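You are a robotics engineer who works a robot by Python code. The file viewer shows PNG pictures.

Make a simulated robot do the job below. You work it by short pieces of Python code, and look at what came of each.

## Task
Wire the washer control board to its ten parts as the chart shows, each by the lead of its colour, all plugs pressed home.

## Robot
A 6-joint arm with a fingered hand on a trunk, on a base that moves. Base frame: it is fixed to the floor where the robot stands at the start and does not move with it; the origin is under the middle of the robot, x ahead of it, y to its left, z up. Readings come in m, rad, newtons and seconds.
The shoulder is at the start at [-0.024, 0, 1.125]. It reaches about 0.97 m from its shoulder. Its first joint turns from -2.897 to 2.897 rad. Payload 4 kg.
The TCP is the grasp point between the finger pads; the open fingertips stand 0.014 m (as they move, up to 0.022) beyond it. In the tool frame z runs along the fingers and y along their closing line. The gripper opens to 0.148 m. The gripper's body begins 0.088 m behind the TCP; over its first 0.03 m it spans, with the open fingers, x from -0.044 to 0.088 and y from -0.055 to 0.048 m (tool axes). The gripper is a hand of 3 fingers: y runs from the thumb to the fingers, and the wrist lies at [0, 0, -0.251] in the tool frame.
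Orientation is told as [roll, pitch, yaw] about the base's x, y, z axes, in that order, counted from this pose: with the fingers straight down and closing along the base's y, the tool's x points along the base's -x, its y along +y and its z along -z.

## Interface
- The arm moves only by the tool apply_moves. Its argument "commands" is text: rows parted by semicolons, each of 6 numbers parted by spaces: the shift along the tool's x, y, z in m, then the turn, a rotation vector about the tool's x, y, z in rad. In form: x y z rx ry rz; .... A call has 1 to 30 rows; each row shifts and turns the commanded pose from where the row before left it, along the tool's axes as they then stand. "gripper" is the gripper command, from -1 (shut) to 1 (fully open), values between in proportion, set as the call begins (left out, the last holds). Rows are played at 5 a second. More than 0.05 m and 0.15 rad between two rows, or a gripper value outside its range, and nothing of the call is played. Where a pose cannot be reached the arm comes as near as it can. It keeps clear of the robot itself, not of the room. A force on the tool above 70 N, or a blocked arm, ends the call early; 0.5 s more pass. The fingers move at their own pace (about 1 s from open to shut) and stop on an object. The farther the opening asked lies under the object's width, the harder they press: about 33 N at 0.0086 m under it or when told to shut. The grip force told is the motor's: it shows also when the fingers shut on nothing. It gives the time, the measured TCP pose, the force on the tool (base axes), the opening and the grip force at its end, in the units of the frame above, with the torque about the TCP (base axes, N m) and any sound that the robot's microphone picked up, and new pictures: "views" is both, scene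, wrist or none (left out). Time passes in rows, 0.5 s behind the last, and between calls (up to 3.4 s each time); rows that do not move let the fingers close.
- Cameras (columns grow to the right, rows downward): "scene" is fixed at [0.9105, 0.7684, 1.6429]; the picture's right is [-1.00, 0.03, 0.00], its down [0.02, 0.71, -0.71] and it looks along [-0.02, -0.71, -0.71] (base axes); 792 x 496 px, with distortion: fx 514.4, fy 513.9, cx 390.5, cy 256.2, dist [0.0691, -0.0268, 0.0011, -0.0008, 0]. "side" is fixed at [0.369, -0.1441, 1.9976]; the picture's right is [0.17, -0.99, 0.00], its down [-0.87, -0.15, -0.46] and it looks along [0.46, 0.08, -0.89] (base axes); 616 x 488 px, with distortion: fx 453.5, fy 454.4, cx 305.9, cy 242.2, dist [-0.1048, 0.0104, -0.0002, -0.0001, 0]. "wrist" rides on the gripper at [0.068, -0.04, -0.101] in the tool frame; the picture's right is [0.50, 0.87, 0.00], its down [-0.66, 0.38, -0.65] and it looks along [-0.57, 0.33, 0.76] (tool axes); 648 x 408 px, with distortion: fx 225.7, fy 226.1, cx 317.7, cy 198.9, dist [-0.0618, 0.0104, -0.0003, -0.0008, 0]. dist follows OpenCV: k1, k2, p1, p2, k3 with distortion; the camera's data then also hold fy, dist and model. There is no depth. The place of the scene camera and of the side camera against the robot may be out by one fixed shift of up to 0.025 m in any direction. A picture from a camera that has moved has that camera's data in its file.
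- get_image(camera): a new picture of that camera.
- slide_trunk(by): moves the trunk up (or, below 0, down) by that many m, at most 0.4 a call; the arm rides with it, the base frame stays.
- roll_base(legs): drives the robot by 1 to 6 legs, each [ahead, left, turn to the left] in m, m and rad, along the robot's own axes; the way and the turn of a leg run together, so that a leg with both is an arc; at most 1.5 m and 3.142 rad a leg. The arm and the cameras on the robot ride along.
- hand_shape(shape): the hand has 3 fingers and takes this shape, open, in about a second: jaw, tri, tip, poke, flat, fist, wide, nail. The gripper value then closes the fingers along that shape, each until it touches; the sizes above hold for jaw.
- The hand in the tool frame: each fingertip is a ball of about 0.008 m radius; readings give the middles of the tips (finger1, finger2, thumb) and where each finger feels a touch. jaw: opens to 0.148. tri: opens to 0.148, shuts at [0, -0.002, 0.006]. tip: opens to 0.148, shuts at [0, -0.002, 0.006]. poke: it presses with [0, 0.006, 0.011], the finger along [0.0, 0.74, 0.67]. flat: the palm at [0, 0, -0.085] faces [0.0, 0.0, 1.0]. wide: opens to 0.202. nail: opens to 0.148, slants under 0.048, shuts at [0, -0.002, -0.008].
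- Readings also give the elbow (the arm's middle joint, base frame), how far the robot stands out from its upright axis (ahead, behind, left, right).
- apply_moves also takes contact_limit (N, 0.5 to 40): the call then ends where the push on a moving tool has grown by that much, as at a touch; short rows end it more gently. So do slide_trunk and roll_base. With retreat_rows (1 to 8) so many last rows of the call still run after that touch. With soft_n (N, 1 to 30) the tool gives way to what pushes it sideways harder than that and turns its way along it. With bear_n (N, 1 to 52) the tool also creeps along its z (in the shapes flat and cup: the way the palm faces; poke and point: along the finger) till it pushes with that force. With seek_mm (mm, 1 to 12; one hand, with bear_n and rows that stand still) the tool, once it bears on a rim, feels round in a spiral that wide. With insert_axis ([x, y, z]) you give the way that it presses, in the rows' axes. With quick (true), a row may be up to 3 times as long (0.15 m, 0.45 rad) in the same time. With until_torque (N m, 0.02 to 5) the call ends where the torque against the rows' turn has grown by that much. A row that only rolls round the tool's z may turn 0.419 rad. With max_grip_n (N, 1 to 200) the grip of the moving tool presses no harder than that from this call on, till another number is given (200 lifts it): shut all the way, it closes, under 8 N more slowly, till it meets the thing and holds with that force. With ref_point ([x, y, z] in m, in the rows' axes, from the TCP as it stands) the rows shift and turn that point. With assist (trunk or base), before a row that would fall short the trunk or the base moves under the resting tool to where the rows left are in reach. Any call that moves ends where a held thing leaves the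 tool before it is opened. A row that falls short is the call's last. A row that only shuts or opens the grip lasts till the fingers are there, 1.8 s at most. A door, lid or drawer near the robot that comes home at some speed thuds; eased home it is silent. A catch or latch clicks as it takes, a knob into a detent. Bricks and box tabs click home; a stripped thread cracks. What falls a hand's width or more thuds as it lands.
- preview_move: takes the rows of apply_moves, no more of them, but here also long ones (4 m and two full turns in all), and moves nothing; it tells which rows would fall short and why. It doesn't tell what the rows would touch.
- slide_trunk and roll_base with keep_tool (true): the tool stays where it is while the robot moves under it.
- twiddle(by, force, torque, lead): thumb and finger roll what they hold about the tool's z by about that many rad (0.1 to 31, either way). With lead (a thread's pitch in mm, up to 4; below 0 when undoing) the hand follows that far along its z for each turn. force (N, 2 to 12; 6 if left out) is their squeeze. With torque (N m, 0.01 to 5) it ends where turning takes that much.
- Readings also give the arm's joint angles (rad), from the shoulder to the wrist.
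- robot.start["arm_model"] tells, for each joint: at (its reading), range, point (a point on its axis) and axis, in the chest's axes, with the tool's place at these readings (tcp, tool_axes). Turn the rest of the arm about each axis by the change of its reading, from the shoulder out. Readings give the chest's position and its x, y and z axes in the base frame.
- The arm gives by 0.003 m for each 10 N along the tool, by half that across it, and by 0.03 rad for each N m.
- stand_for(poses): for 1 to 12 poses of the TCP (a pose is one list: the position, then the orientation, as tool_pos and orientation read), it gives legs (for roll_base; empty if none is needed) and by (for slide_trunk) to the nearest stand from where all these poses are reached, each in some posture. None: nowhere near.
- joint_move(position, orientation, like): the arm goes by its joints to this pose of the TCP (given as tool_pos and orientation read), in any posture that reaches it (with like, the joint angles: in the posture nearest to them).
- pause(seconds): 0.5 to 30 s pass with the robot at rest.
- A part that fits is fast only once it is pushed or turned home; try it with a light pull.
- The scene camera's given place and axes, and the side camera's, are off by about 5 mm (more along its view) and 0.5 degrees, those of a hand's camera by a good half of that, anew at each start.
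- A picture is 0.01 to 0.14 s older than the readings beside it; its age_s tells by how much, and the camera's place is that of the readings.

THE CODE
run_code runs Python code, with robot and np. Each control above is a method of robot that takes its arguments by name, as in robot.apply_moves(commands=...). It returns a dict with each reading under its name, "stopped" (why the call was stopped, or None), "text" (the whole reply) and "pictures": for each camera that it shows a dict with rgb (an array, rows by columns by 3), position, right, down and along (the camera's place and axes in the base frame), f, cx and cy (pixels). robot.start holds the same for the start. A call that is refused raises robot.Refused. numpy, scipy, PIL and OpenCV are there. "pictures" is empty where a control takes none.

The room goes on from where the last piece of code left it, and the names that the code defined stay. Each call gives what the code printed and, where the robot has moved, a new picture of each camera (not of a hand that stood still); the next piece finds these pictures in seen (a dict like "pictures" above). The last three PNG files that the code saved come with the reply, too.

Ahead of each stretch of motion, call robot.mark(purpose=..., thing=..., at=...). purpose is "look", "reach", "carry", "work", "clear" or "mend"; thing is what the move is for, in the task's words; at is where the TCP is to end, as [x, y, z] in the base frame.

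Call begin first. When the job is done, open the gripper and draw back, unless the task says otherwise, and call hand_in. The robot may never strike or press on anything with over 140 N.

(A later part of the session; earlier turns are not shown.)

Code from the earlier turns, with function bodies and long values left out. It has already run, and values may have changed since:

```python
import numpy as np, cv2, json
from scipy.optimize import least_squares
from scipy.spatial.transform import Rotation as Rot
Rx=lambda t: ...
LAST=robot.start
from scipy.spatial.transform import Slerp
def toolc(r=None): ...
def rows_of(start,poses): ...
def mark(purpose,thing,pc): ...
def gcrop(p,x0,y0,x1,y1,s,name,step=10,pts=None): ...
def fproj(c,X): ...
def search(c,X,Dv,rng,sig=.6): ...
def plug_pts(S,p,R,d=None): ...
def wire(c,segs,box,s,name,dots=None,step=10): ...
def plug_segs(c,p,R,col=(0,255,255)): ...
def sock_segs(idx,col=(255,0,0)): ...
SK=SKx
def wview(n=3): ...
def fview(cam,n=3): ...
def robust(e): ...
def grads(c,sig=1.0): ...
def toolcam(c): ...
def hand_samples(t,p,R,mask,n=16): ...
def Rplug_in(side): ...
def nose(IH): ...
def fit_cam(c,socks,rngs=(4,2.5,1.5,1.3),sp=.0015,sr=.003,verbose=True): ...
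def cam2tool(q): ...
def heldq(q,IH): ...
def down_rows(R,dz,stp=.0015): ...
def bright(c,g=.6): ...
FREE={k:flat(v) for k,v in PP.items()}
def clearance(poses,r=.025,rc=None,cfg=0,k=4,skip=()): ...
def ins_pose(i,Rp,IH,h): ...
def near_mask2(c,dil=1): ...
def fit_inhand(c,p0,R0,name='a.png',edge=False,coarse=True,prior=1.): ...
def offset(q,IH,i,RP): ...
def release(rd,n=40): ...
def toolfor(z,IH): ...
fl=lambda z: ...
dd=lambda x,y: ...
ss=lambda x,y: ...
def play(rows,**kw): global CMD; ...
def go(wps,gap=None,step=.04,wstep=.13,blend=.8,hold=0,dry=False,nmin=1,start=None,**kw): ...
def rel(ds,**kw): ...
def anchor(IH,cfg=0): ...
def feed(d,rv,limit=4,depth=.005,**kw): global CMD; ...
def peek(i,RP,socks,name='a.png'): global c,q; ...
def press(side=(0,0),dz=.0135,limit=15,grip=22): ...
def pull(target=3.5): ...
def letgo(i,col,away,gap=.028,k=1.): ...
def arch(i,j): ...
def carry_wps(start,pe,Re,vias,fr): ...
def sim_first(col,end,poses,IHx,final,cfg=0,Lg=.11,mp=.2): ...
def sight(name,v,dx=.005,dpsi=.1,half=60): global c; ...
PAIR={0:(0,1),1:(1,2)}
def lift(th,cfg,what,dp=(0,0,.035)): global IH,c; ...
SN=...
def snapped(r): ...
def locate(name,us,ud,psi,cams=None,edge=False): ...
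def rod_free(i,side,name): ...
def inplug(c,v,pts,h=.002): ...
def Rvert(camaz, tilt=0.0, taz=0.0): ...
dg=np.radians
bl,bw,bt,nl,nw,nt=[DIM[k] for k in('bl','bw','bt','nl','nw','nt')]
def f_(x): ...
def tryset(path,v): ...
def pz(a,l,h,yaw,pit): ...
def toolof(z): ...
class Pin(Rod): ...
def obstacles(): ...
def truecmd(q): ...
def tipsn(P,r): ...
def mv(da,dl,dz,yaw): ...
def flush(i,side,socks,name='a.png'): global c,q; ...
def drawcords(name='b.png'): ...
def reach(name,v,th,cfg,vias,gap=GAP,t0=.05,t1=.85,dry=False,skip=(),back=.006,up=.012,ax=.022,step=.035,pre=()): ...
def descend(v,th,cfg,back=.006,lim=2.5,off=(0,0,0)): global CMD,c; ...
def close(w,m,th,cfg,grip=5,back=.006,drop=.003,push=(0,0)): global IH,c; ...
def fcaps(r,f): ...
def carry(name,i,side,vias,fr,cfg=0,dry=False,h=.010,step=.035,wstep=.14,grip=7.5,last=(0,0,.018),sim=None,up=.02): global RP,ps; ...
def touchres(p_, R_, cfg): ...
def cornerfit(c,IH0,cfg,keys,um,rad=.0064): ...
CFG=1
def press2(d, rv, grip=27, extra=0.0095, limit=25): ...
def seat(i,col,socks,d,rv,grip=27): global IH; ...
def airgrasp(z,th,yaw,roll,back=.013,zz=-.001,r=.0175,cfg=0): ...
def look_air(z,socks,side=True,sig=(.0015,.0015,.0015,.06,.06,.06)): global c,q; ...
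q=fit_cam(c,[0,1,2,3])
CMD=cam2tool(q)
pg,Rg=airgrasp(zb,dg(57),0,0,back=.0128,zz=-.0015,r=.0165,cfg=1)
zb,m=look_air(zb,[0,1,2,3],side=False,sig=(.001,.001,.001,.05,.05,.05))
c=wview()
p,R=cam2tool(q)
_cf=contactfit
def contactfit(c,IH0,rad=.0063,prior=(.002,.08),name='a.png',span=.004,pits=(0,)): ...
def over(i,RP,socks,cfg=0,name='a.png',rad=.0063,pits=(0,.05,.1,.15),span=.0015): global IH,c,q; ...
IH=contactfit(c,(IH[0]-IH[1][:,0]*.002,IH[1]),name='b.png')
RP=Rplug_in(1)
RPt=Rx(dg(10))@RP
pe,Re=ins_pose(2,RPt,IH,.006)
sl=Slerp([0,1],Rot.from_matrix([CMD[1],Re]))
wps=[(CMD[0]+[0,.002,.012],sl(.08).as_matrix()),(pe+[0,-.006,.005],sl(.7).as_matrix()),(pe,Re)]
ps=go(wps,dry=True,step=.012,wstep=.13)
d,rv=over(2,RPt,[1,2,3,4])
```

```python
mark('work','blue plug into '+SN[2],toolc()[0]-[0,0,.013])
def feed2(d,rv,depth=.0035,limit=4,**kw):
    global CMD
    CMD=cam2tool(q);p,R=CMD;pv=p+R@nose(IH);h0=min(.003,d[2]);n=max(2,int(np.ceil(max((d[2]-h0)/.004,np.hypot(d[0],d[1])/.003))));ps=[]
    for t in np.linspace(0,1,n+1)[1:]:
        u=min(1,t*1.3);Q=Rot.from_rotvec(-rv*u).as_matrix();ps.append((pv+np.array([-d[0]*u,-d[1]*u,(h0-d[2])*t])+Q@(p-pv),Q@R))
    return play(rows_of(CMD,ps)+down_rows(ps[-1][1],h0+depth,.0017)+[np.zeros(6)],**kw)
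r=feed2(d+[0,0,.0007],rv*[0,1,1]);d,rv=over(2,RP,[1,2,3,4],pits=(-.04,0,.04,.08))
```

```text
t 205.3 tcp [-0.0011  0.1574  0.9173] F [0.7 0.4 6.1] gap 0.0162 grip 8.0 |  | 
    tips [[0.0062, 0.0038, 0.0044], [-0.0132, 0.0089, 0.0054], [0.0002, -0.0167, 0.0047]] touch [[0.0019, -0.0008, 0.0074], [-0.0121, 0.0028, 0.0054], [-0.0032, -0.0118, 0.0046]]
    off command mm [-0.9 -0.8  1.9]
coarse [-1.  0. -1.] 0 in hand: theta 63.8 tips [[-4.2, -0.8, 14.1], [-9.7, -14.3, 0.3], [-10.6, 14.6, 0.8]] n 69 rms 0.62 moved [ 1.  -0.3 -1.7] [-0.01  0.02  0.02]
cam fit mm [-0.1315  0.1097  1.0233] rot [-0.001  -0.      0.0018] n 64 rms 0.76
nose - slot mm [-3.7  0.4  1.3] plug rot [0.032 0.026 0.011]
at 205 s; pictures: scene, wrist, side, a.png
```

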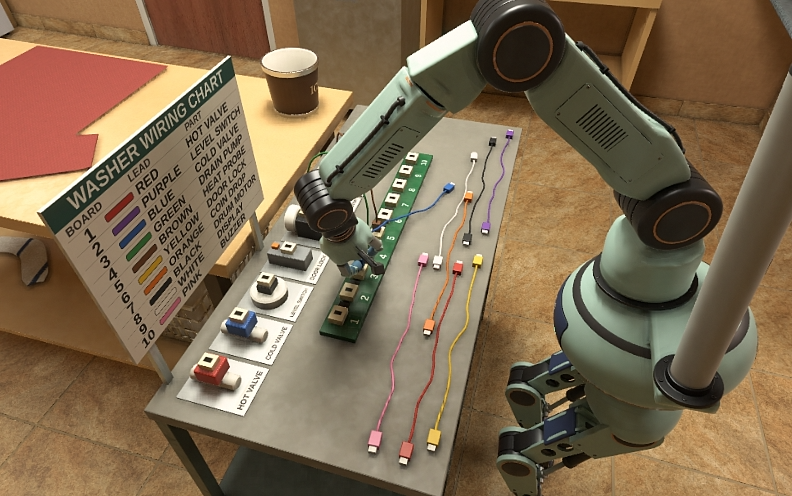

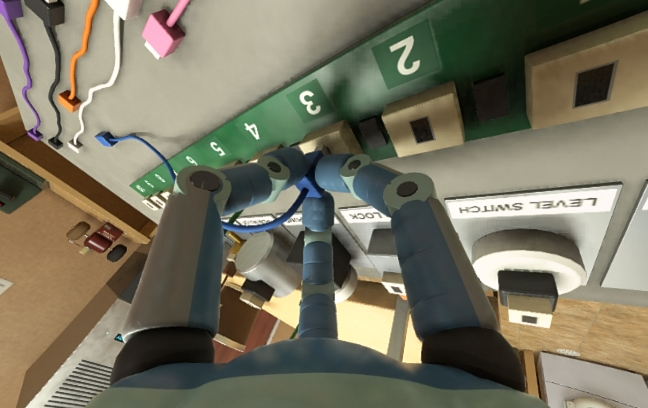

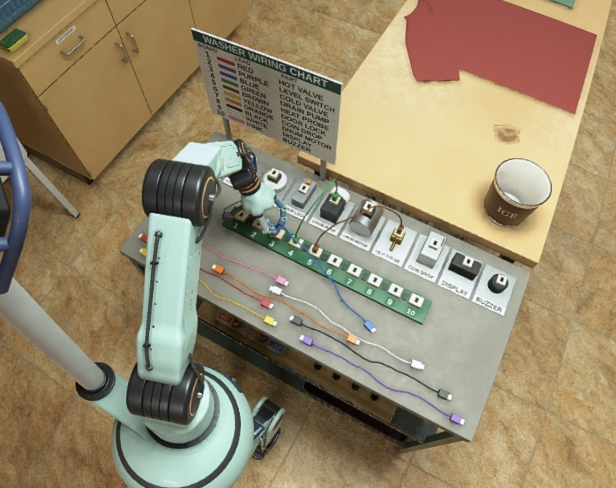

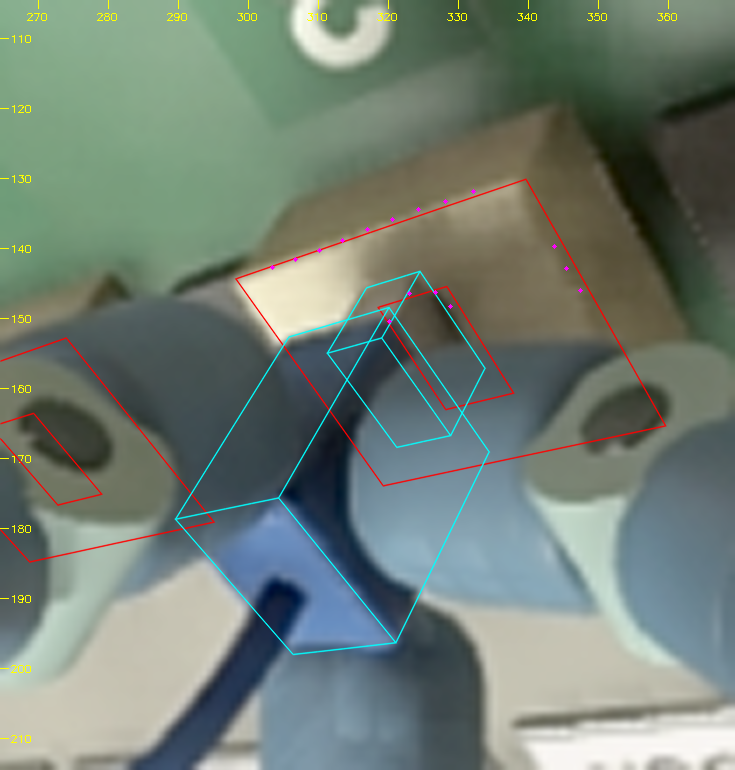

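```python
def _cf(c,IH0,rad=.0063,prior=(.002,.08),name='a.png'):
    # edge fit in the wrist picture, with the tips and their touches held on the plug's faces
    t=toolcam(c);mask=near_mask2(c);tp=np.array(LAST['fingertips']);hb=np.array([bl,bw,bt])/2;rads=np.full(3,rad);sg=np.full(3,.0006);k=[k for k in range(3) if k not in PAIR[CFG]][0];rads[k]+=.001;sg[k]=.001
    tc=np.array([v for v in(LAST.get('touch') or []) if v is not None]).reshape(-1,3)
    P_=lambda x:(IH0[0]+x[:3],IH0[1]@Rot.from_rotvec(x[3:]).as_matrix());x=np.zeros(6)
    def sd(m): e=np.abs(m)-hb;return np.linalg.norm(np.maximum(e,0),axis=1)+np.minimum(e.max(1),0)
    def con(y):
        p_,R_=P_(y);m=(tp-p_)@R_;a,b=PAIR[CFG];return np.r_[(sd(m)-rads)/sg,robust(sd((tc-p_)@R_)/.0006),touchres(p_,R_,CFG),(m[a,2]-m[b,2])/.001]
    for rg in(2.5,1.8,1.3,1.3):
        S=hand_samples(t,*P_(x),mask);Xp,Dv=plug_pts(S,*P_(x));u,n,ok,g_=search(t,Xp,Dv,rg);S,u,n=S[ok],u[ok],n[ok]
        o=least_squares(lambda y:np.r_[.45*robust(((fproj(t,plug_pts(S,*P_(y))[0])-u)*n).sum(1)/.7),con(y),y[:3]/prior[0],y[3:]/prior[1]],x,x_scale=[1e-3]*3+[.05]*3);x=o.x
    p_,R_=P_(x);print('in hand: theta %.1f'%np.degrees(np.arcsin(R_[2,0])),'tips',np.round((tp-p_)@R_*1e3,1).tolist(),'n',len(S),'rms %.2f'%np.sqrt(np.mean(o.fun**2)),'moved',np.round(x[:3]*1e3,1),np.round(x[3:],2))
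    if name:
        t2=dict(t);t2['rgb']=bright(t,.7);wire(t2,plug_segs(t,p_,R_),(275,135,365,220),8,name,dots=u)
    return p_,R_
IH=_cf(c,IH,name=None);d,rv=offset(q,IH,2,RP)
r=rel([[.0003,0,.0035],[.0027,0,0],[0,0,-.0017],[0,0,-.0017],[0,0,-.0012],[0,0,0]]);d,rv=over(2,RP,[1,2,3,4],pits=(-.04,0,.04))
```

```text
in hand: theta 64.3 tips [[-3.4, -1.1, 13.1], [-9.0, -14.5, -0.8], [-9.4, 14.4, -0.2]] n 61 rms 0.41 moved [ 0.6 -0.1 -1.3] [-0.01  0.01  0.01]
nose - slot mm [-4.3  1.2  2.3] plug rot [0.024 0.041 0.016]
t 207.0 tcp [0.0008 0.1587 0.9171] F [-0.3 -0.4  4.1] gap 0.0156 grip 8.0 |  | 
    tips [[0.0054, 0.0033, 0.0034], [-0.0132, 0.0089, 0.0054], [0.0004, -0.0158, 0.006]] touch [[-0.0001, 0.0007, 0.0057], [-0.0124, 0.0035, 0.005], [-0.003, -0.0125, 0.0063]]
    off command mm [-2.   0.4  2.8]
coarse [0. 0. 0.] 0 in hand: theta 65.6 tips [[-5.4, -0.7, 13.0], [-9.4, -14.3, -0.4], [-8.3, 13.9, -0.2]] n 66 rms 0.49 moved [-0.3  0.   0.5] [0.01 0.02 0.  ]
cam fit mm [ 0.0026 -0.3154  0.8476] rot [ 0.0001 -0.0003  0.0007] n 64 rms 0.81
nose - slot mm [-1.4  0.3  0.6] plug rot [0.001 0.045 0.004]
at 207 s; pictures: scene, wrist, side, a.png
```

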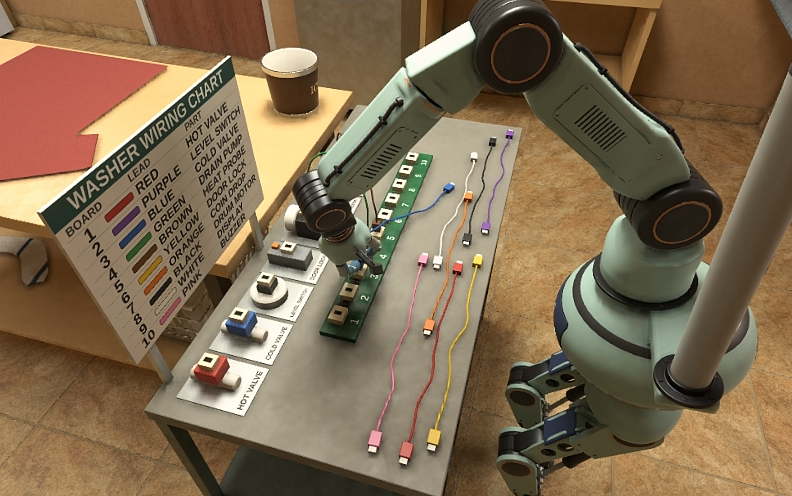

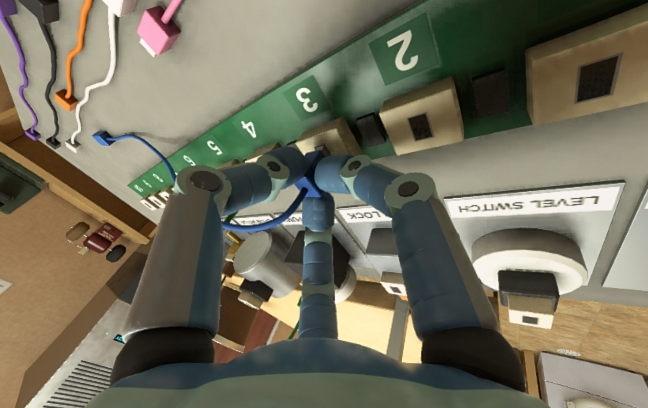

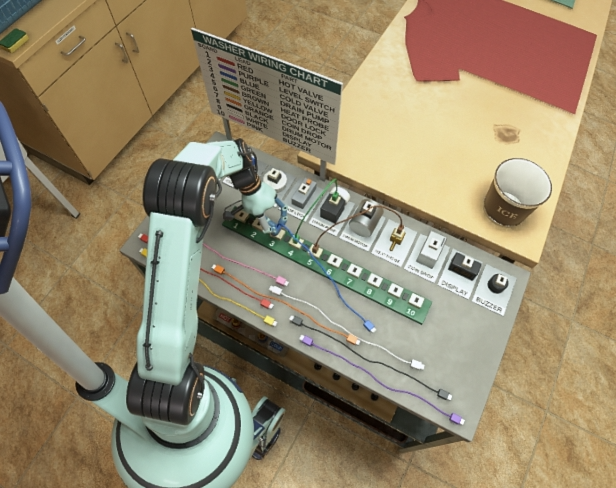

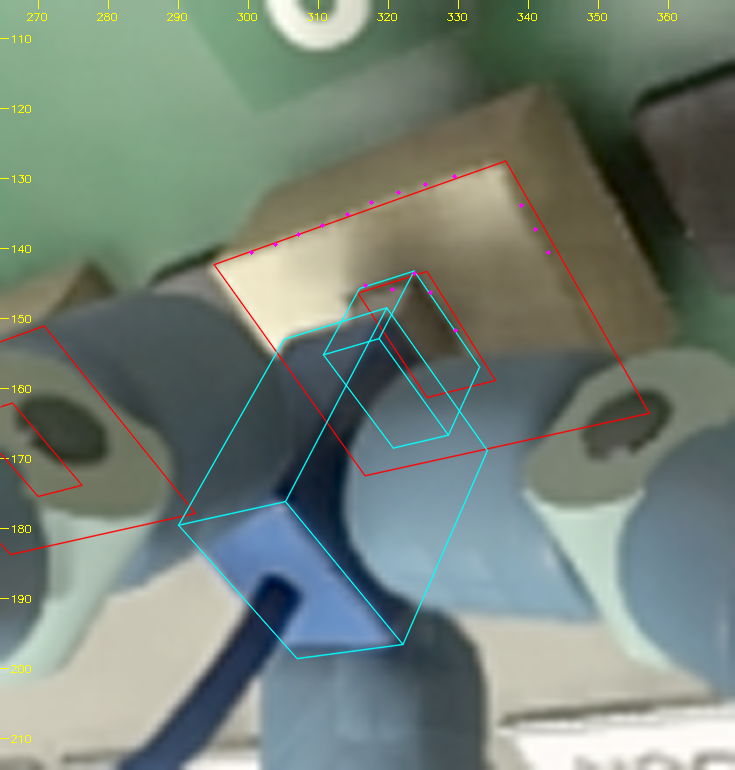

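```python
def pivot(ang,side,shift=.0006,dz=0,extra=(0,0,0)):
    global IH
    p,R=CMD;pvt=np.array(LAST['fingertips'])[list(PAIR[CFG])].mean(0);pv=p+R@pvt;Q=Rot.from_rotvec(np.array([side*ang,0,0])+extra).as_matrix()
    r=go([(pv+Q@(p-pv)+[extra[1]*.03,side*shift,dz],Q@R)],step=.003,wstep=.08,hold=1,nmin=3)
    Qh=Rot.from_rotvec(IH[1][:,1]*ang).as_matrix();IH=(pvt+Qh@(IH[0]-pvt),Qh@IH[1]);return r
r=pivot(dg(16),1,extra=(0,-.025,0));d,rv=over(2,RP,[1,2,3,4],pits=(-.1,-.05,0,.05,.1))
```

```text
6 rows margin 0.79 reach 0.535 jump 0.09
t 208.7 tcp [0.0004 0.1581 0.9181] F [ 0.5 -1.8  1.5] gap 0.0147 grip 7.2 |  | 
    tips [[0.0054, 0.0027, 0.0038], [-0.0135, 0.0078, 0.0052], [0.0003, -0.0167, 0.0053]] touch [[-0.0008, -0.0011, 0.0049], [-0.0121, 0.0026, 0.0053], [-0.0022, -0.0124, 0.0068]]
    off command mm [-1.7  0.2  1.4]
coarse [ 1.   0.  -1.5] -0.05 in hand: theta 79.3 tips [[-8.5, -0.8, 13.8], [-9.9, -14.2, -0.5], [-9.4, 13.9, 0.1]] n 55 rms 0.50 moved [ 0.8 -0.4 -0.9] [ 0.01  0.01 -0.  ]
cam fit mm [ 0.8924 -0.782  -0.5161] rot [ 0.0006 -0.0016  0.0009] n 66 rms 0.73
nose - slot mm [-0.9  0.  -0.9] plug rot [0.036 0.014 0.006]
at 209 s; pictures: scene, wrist, side, a.png
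```

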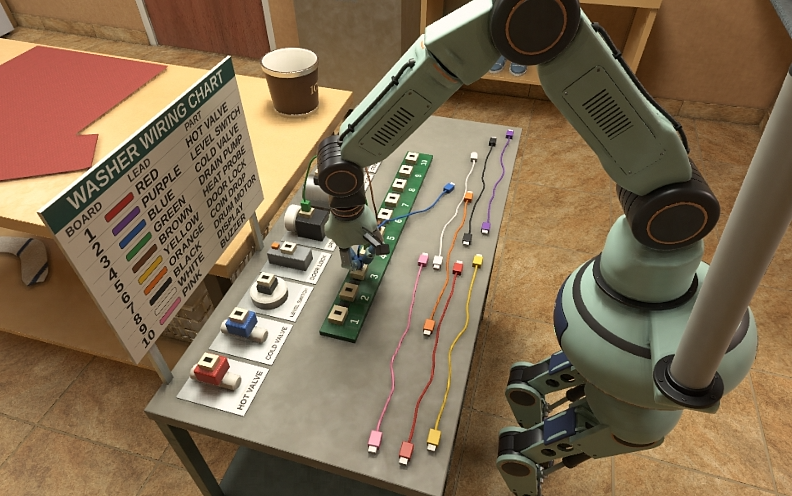

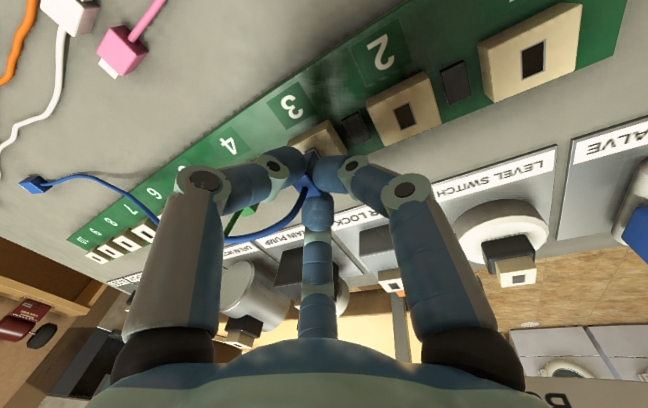

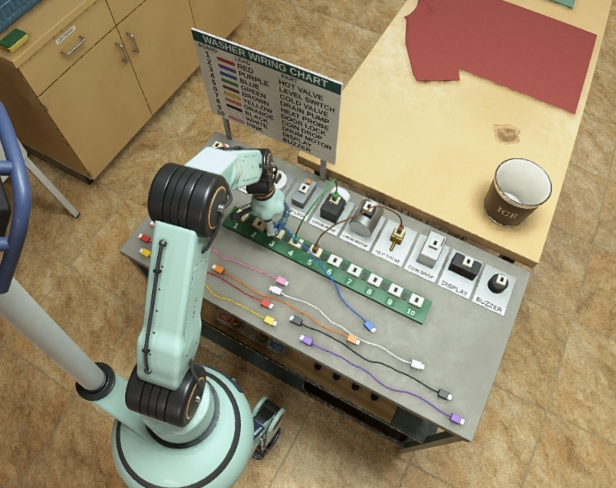

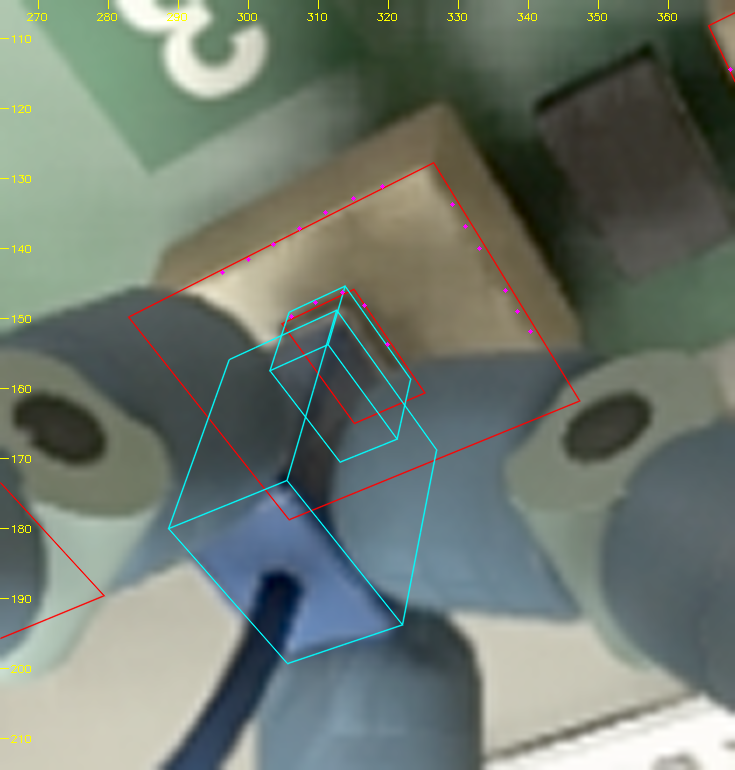

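```python
r=rel([[0,.0003,0],[0,.0003,0]],gripper=-1,max_grip_n=26)
r=rel([[0,0,-.004]]*4,contact_limit=25);ok=snapped(r);IH0=IH;d,rv=over(2,RP,[1,2,3,4],pits=(-.05,0,.05),span=.003)
if ok: r=pull(3.5)
```

```text
t 209.6 tcp [-0.0004  0.1574  0.918 ] F [ 0.3 -1.5  0. ] gap 0.0154 grip 26.2 |  | 
    tips [[0.0019, 0.0012, 0.0022], [-0.0135, 0.0078, 0.0052], [-0.0002, -0.0154, 0.005]] touch [[-0.0013, -0.0007, 0.0036], [-0.0122, 0.0047, 0.0048], [-0.002, -0.0105, 0.0053]]
    off command mm [-2.4 -1.   1.3]
t 210.8 tcp [-0.0001  0.1586  0.9079] F [-2.   4.3 15.7] gap 0.0166 grip 25.8 |  | snap
    tips [[0.0007, 0.0013, 0.0006], [-0.0128, 0.0086, 0.0032], [-0.0003, -0.0144, 0.0036]] touch [[-0.0033, -0.0017, 0.0023], [-0.0108, 0.0046, 0.0046], [-0.0023, -0.0113, 0.0049]]
    heard: snap
    off command mm [-2.1  0.1  7.2]
coarse [-3.   0.  -1.5] 0 in hand: theta 77.6 tips [[-10.5, -0.3, 12.3], [-10.6, -13.3, 3.6], [-8.1, 12.8, 3.5]] n 18 rms 0.97 moved [-0.9  0.1  1.2] [ 0.01 -0.02  0.07]
cam fit mm [-0.9467 -0.4738  0.6031] rot [ 0.0005  0.0003 -0.0024] n 48 rms 0.64
nose - slot mm [-2.5  0.1 -8.2] plug rot [ 0.053  0.082 -0.006]
t 212.8 tcp [-0.0007  0.1579  0.9091] F [-1.3  1.1 -5.5] gap 0.0161 grip 25.9 |  | 
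    tips [[0.0, 0.0002, 0.0003], [-0.0119, 0.0095, 0.0042], [0.0002, -0.0149, 0.0049]] touch [[-0.004, -0.0006, 0.0023], [-0.0102, 0.005, 0.0057], [-0.0021, -0.0116, 0.0049]]
    off command mm [-2.8 -0.5 -1.7]
at 213 s; pictures: scene, wrist, side, a.png
```

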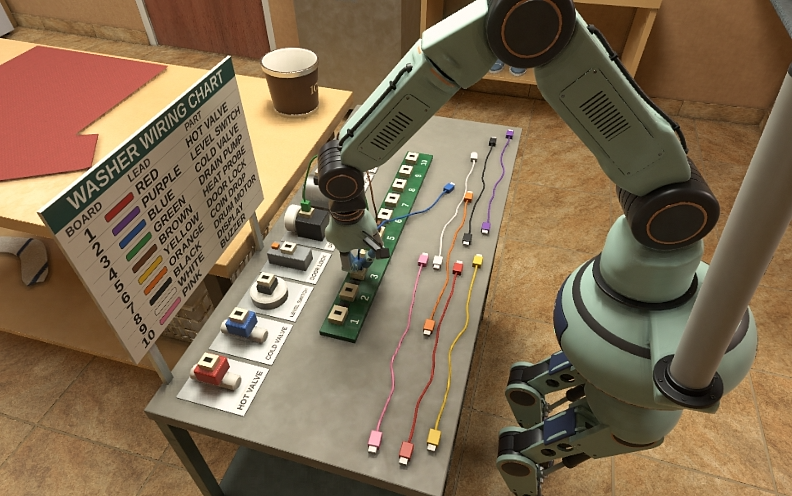

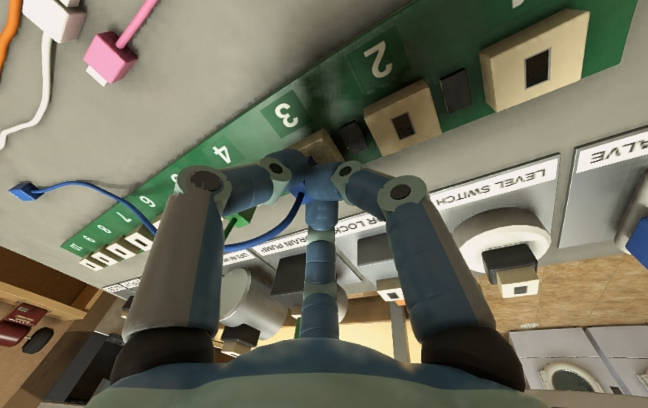

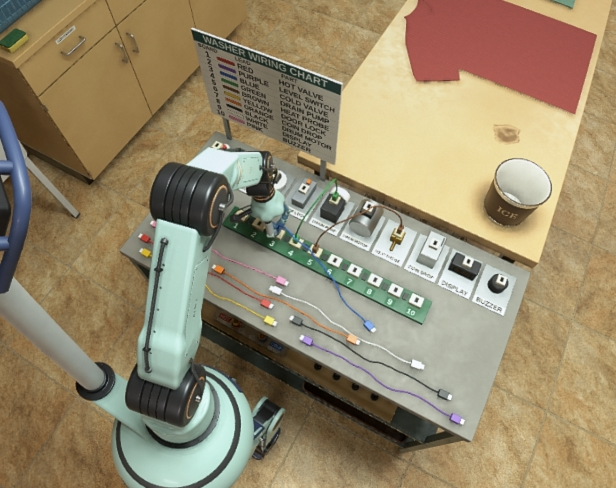

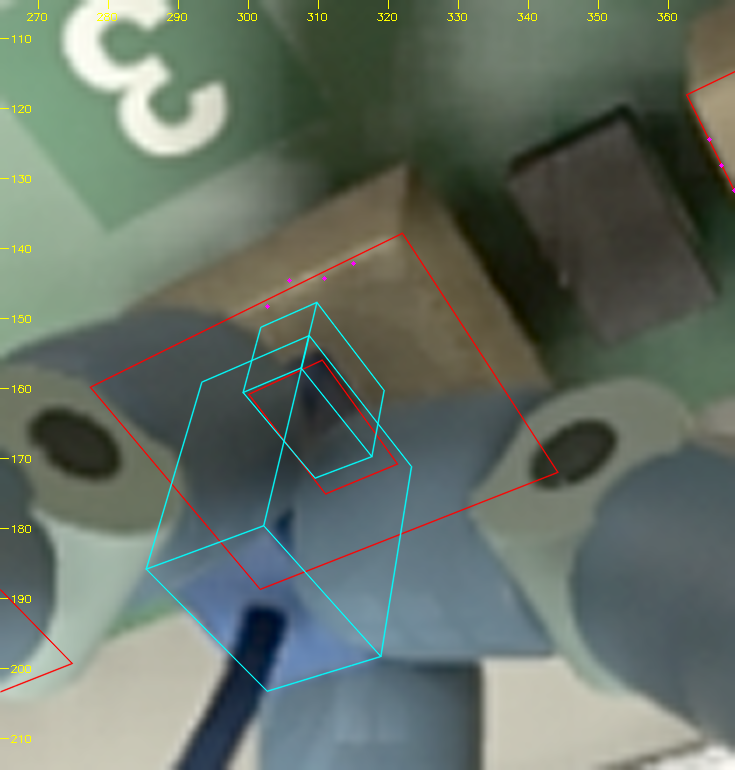

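```python
import inspect
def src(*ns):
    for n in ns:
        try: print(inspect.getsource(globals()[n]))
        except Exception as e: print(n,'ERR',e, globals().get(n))
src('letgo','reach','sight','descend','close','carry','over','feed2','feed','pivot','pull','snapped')
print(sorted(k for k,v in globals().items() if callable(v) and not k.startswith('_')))
```

```text
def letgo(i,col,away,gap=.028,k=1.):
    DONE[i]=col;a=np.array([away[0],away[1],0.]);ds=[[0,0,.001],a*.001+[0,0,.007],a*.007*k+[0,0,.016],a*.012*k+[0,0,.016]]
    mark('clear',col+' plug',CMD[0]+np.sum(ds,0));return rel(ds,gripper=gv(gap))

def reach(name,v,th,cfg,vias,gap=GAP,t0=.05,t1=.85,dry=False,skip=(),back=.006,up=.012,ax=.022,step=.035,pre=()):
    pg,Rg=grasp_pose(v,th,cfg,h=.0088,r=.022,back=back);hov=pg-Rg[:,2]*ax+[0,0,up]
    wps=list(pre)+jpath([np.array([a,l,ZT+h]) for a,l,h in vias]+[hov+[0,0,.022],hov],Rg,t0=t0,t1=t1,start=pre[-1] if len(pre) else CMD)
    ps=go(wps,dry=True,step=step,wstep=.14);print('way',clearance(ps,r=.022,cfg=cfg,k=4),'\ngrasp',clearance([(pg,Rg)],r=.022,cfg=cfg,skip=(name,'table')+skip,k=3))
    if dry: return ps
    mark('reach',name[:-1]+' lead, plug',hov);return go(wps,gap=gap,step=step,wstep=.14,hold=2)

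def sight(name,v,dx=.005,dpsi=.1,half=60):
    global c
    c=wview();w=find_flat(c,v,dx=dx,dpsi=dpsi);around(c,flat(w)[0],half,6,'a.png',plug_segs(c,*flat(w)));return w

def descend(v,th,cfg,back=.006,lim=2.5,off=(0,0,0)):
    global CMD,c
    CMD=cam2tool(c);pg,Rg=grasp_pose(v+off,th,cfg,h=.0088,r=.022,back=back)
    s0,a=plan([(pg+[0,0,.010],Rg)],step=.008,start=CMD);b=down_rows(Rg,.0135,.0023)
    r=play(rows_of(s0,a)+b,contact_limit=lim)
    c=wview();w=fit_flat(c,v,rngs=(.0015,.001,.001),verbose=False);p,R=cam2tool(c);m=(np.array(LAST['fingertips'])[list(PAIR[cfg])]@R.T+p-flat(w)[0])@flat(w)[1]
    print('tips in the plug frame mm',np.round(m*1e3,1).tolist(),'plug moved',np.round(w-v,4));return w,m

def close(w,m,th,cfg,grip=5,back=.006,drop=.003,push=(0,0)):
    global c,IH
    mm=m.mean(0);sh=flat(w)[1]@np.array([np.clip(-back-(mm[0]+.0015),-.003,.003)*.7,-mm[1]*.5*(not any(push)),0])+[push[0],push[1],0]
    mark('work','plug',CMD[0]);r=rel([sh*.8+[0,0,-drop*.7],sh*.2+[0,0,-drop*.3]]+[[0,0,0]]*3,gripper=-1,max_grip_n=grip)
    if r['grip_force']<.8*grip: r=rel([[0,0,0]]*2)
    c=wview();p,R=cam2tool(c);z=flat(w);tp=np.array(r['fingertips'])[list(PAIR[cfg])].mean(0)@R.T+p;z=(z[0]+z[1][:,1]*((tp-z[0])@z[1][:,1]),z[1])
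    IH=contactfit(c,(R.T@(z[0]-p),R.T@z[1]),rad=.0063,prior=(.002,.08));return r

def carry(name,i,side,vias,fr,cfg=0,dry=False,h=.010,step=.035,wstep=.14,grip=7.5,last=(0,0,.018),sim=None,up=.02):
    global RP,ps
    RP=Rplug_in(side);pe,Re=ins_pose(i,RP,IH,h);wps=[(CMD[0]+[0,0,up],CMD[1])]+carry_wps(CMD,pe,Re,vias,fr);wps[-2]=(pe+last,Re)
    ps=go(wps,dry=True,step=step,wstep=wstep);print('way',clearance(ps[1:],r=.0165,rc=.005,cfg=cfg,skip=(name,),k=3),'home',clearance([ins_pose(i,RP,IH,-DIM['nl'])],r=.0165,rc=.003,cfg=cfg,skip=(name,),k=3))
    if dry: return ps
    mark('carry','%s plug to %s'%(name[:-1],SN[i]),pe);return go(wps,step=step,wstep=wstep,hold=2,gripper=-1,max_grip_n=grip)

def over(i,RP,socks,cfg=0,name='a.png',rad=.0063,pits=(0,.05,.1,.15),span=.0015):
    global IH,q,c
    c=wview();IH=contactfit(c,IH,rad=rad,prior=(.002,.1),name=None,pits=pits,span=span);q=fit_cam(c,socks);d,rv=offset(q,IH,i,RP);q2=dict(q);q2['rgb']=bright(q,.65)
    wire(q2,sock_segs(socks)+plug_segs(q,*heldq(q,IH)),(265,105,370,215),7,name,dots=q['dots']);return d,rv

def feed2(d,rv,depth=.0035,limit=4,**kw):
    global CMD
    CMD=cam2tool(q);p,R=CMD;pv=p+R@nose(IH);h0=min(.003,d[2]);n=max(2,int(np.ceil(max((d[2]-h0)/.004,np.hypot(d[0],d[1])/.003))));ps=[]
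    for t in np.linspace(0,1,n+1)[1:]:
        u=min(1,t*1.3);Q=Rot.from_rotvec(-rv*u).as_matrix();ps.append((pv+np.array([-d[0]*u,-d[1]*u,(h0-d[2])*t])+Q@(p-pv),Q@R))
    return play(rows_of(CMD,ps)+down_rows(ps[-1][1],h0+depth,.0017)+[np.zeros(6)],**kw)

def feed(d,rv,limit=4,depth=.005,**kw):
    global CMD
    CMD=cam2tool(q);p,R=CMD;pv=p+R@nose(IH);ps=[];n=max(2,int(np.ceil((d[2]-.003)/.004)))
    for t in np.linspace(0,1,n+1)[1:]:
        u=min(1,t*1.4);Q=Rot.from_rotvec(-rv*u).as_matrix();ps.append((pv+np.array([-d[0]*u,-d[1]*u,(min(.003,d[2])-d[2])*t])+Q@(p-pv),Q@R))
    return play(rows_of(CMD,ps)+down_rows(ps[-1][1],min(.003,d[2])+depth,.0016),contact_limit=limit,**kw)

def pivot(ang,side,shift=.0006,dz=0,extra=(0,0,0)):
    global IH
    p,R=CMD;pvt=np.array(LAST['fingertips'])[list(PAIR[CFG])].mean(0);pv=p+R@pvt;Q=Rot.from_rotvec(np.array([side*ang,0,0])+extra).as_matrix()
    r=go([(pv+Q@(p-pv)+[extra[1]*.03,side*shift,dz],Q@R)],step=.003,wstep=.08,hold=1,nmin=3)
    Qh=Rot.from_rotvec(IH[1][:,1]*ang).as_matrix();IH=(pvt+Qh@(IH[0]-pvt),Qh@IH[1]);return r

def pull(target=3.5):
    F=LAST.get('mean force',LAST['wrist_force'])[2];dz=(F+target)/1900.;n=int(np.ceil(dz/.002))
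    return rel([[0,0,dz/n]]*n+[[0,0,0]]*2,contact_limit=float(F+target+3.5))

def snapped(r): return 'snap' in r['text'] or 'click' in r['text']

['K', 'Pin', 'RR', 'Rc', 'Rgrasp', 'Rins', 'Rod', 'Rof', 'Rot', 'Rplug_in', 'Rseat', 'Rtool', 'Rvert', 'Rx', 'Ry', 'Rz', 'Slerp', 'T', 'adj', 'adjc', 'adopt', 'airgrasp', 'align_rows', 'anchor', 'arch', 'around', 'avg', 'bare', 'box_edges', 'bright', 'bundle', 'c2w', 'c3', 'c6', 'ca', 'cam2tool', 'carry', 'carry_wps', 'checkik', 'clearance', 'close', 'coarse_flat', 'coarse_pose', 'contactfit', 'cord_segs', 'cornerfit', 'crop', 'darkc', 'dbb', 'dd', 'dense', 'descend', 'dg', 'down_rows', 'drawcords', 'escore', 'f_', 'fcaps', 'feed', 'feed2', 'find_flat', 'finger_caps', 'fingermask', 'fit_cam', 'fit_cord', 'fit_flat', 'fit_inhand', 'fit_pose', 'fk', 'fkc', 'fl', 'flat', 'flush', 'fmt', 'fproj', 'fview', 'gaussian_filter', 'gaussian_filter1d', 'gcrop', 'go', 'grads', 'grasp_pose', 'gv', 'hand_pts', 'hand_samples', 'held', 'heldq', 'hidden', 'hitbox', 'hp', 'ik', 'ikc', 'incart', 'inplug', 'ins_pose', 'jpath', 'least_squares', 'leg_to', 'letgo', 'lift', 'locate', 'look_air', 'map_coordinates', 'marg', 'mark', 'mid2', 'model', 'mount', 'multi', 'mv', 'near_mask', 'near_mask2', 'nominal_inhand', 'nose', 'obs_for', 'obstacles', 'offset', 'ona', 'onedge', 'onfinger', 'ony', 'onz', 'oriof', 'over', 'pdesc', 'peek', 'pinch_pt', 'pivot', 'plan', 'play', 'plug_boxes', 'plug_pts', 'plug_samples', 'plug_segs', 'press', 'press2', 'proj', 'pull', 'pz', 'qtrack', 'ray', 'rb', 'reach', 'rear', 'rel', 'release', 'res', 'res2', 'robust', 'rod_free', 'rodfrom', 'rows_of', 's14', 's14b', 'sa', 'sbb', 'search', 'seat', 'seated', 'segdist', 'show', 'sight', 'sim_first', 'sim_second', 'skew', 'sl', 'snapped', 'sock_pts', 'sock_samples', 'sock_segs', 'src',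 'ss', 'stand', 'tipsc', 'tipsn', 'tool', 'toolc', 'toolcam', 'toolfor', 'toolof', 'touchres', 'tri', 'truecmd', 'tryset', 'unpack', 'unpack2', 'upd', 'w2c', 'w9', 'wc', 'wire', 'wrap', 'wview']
at 213 s; pictures: none, as the robot has not moved
```

```python
r=letgo(2,'blue',(0,1));FREE.pop('blueL',None)
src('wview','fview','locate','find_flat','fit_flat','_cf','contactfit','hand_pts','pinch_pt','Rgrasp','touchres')
```

```text
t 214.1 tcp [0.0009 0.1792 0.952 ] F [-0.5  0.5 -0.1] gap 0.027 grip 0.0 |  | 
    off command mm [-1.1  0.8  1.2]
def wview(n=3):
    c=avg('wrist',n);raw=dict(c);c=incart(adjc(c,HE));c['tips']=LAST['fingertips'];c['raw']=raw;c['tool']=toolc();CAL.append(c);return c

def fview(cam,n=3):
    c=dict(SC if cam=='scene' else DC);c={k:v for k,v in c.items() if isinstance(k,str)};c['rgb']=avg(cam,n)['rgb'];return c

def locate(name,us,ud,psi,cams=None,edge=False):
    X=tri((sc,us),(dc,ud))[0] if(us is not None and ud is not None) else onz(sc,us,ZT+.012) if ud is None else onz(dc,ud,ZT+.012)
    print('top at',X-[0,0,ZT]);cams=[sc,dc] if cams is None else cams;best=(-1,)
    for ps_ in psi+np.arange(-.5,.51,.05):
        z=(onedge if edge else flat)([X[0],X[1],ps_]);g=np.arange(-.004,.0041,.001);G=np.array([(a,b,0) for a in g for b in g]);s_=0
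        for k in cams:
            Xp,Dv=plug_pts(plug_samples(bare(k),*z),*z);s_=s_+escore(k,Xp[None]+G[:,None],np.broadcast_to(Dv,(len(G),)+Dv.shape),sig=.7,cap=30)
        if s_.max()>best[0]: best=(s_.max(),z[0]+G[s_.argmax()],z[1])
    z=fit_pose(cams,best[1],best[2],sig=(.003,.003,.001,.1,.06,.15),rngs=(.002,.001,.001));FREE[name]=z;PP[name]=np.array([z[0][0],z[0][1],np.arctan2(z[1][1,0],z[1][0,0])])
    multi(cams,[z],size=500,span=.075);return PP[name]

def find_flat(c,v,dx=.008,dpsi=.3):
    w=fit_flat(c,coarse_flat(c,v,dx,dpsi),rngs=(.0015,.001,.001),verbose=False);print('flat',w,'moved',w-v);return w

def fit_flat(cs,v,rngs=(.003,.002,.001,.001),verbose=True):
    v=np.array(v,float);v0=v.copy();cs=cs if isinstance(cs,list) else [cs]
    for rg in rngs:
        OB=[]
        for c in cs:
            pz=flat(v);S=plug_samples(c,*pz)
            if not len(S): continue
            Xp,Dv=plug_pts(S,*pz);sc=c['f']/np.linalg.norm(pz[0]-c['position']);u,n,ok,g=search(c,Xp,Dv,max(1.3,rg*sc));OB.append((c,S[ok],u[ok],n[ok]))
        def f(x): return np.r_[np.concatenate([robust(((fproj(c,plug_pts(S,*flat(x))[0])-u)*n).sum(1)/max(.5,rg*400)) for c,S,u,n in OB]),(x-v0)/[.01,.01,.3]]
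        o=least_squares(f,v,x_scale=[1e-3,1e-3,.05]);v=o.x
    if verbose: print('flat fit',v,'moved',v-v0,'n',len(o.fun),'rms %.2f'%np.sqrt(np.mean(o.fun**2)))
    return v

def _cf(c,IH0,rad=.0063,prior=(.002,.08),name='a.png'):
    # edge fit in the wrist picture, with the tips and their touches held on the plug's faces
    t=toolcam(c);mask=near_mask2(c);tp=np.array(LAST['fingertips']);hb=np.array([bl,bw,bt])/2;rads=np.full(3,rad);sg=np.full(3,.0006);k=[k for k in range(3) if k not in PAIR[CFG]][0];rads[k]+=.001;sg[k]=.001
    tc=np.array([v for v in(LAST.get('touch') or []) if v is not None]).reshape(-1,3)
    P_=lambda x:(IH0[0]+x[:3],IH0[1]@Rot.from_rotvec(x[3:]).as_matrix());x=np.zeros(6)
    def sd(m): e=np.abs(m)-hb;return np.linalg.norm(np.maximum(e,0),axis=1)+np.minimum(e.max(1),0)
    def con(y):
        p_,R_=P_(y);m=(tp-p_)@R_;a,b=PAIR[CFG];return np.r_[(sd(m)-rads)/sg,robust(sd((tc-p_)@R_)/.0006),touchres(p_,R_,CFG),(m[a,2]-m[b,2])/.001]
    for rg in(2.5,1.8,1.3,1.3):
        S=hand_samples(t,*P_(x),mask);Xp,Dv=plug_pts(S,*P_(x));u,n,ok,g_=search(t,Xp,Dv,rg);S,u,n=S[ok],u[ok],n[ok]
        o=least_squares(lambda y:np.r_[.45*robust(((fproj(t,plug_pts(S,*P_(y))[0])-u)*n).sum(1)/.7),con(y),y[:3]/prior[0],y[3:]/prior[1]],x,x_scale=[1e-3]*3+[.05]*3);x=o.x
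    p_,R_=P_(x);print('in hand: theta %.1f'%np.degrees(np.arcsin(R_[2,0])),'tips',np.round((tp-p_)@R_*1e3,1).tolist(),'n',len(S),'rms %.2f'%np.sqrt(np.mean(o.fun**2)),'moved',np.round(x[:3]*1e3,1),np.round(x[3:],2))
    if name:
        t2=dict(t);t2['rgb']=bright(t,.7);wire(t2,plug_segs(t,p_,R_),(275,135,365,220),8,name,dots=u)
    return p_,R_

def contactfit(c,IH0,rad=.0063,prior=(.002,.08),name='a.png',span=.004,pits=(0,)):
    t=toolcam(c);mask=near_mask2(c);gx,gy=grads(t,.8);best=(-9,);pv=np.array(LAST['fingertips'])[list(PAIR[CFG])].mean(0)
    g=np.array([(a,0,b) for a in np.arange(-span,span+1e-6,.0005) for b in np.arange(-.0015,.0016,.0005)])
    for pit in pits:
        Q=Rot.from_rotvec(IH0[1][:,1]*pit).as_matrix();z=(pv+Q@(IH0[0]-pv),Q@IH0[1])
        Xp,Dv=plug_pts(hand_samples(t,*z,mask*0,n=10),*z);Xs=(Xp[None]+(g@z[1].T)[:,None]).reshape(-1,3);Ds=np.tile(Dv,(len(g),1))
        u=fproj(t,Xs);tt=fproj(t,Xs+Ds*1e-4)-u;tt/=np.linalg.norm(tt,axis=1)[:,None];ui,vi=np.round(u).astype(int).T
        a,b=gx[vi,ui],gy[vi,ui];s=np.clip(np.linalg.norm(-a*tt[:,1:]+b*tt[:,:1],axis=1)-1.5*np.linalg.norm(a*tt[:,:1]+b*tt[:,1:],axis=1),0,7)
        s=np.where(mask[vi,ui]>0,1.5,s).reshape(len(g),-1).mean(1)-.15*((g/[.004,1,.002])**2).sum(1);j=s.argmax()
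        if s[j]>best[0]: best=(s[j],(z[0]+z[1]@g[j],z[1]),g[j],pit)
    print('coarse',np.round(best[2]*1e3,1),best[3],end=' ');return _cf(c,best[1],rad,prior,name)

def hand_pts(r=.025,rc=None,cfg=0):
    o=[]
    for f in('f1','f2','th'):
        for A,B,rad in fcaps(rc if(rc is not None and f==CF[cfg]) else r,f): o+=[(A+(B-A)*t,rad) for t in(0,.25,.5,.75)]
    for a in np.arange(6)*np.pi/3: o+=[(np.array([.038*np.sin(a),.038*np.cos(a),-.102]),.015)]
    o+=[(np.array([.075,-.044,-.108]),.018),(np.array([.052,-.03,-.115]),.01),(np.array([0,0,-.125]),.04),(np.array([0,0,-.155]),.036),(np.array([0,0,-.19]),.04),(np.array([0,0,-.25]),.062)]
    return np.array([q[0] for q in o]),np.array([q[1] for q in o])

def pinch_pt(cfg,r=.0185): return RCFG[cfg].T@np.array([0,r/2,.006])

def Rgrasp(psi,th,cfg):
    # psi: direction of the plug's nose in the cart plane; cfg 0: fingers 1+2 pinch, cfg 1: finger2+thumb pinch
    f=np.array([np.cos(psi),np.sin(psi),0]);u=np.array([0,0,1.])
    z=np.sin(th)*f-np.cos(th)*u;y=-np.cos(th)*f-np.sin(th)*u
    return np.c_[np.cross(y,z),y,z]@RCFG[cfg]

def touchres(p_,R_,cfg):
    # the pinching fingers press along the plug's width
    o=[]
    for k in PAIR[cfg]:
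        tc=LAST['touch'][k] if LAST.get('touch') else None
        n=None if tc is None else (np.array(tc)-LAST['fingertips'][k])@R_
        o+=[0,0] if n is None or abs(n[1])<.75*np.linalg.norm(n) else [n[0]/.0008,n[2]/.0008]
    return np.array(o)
at 214 s; pictures: scene, wrist, side
```

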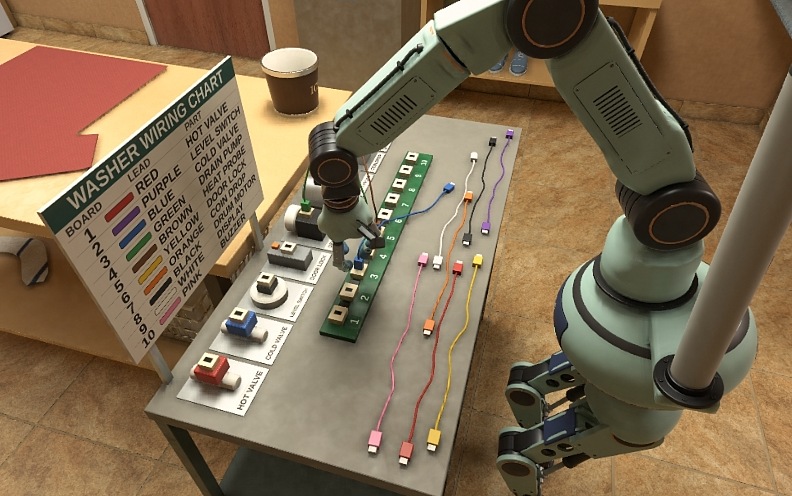

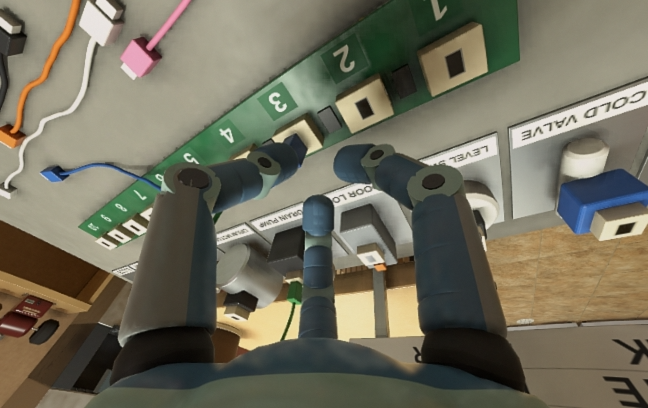

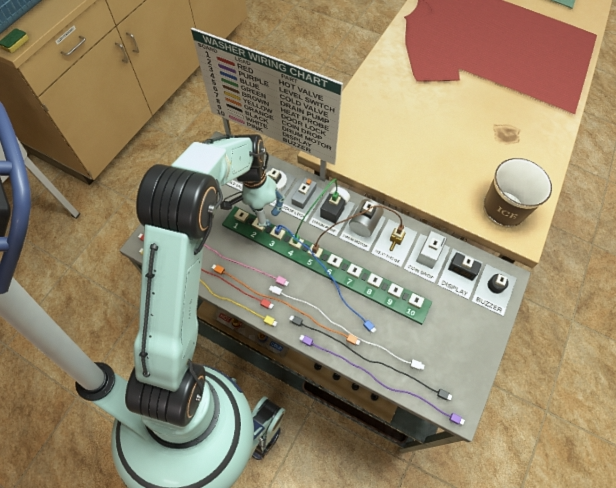

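```python
sc=fview('scene');dc=fview('side')
v=locate('blueR',(449,187),(370,326),dg(-130));print(v,np.degrees(v[2]))
gcrop(dc,250,200,480,440,4,'b.png',step=20)
```

```text
top at [-0.1157 -0.1928  0.0058]
pose [-0.1156 -0.1884  0.0056] nose dir [-0.2807 -0.9594 -0.0263] psi -1.855 width dir [ 0.9585 -0.2788 -0.0602] rms 0.51
[-0.1156 -0.1884 -1.8554] -106.30722460351848
at 214 s; pictures: a.png, b.png
```

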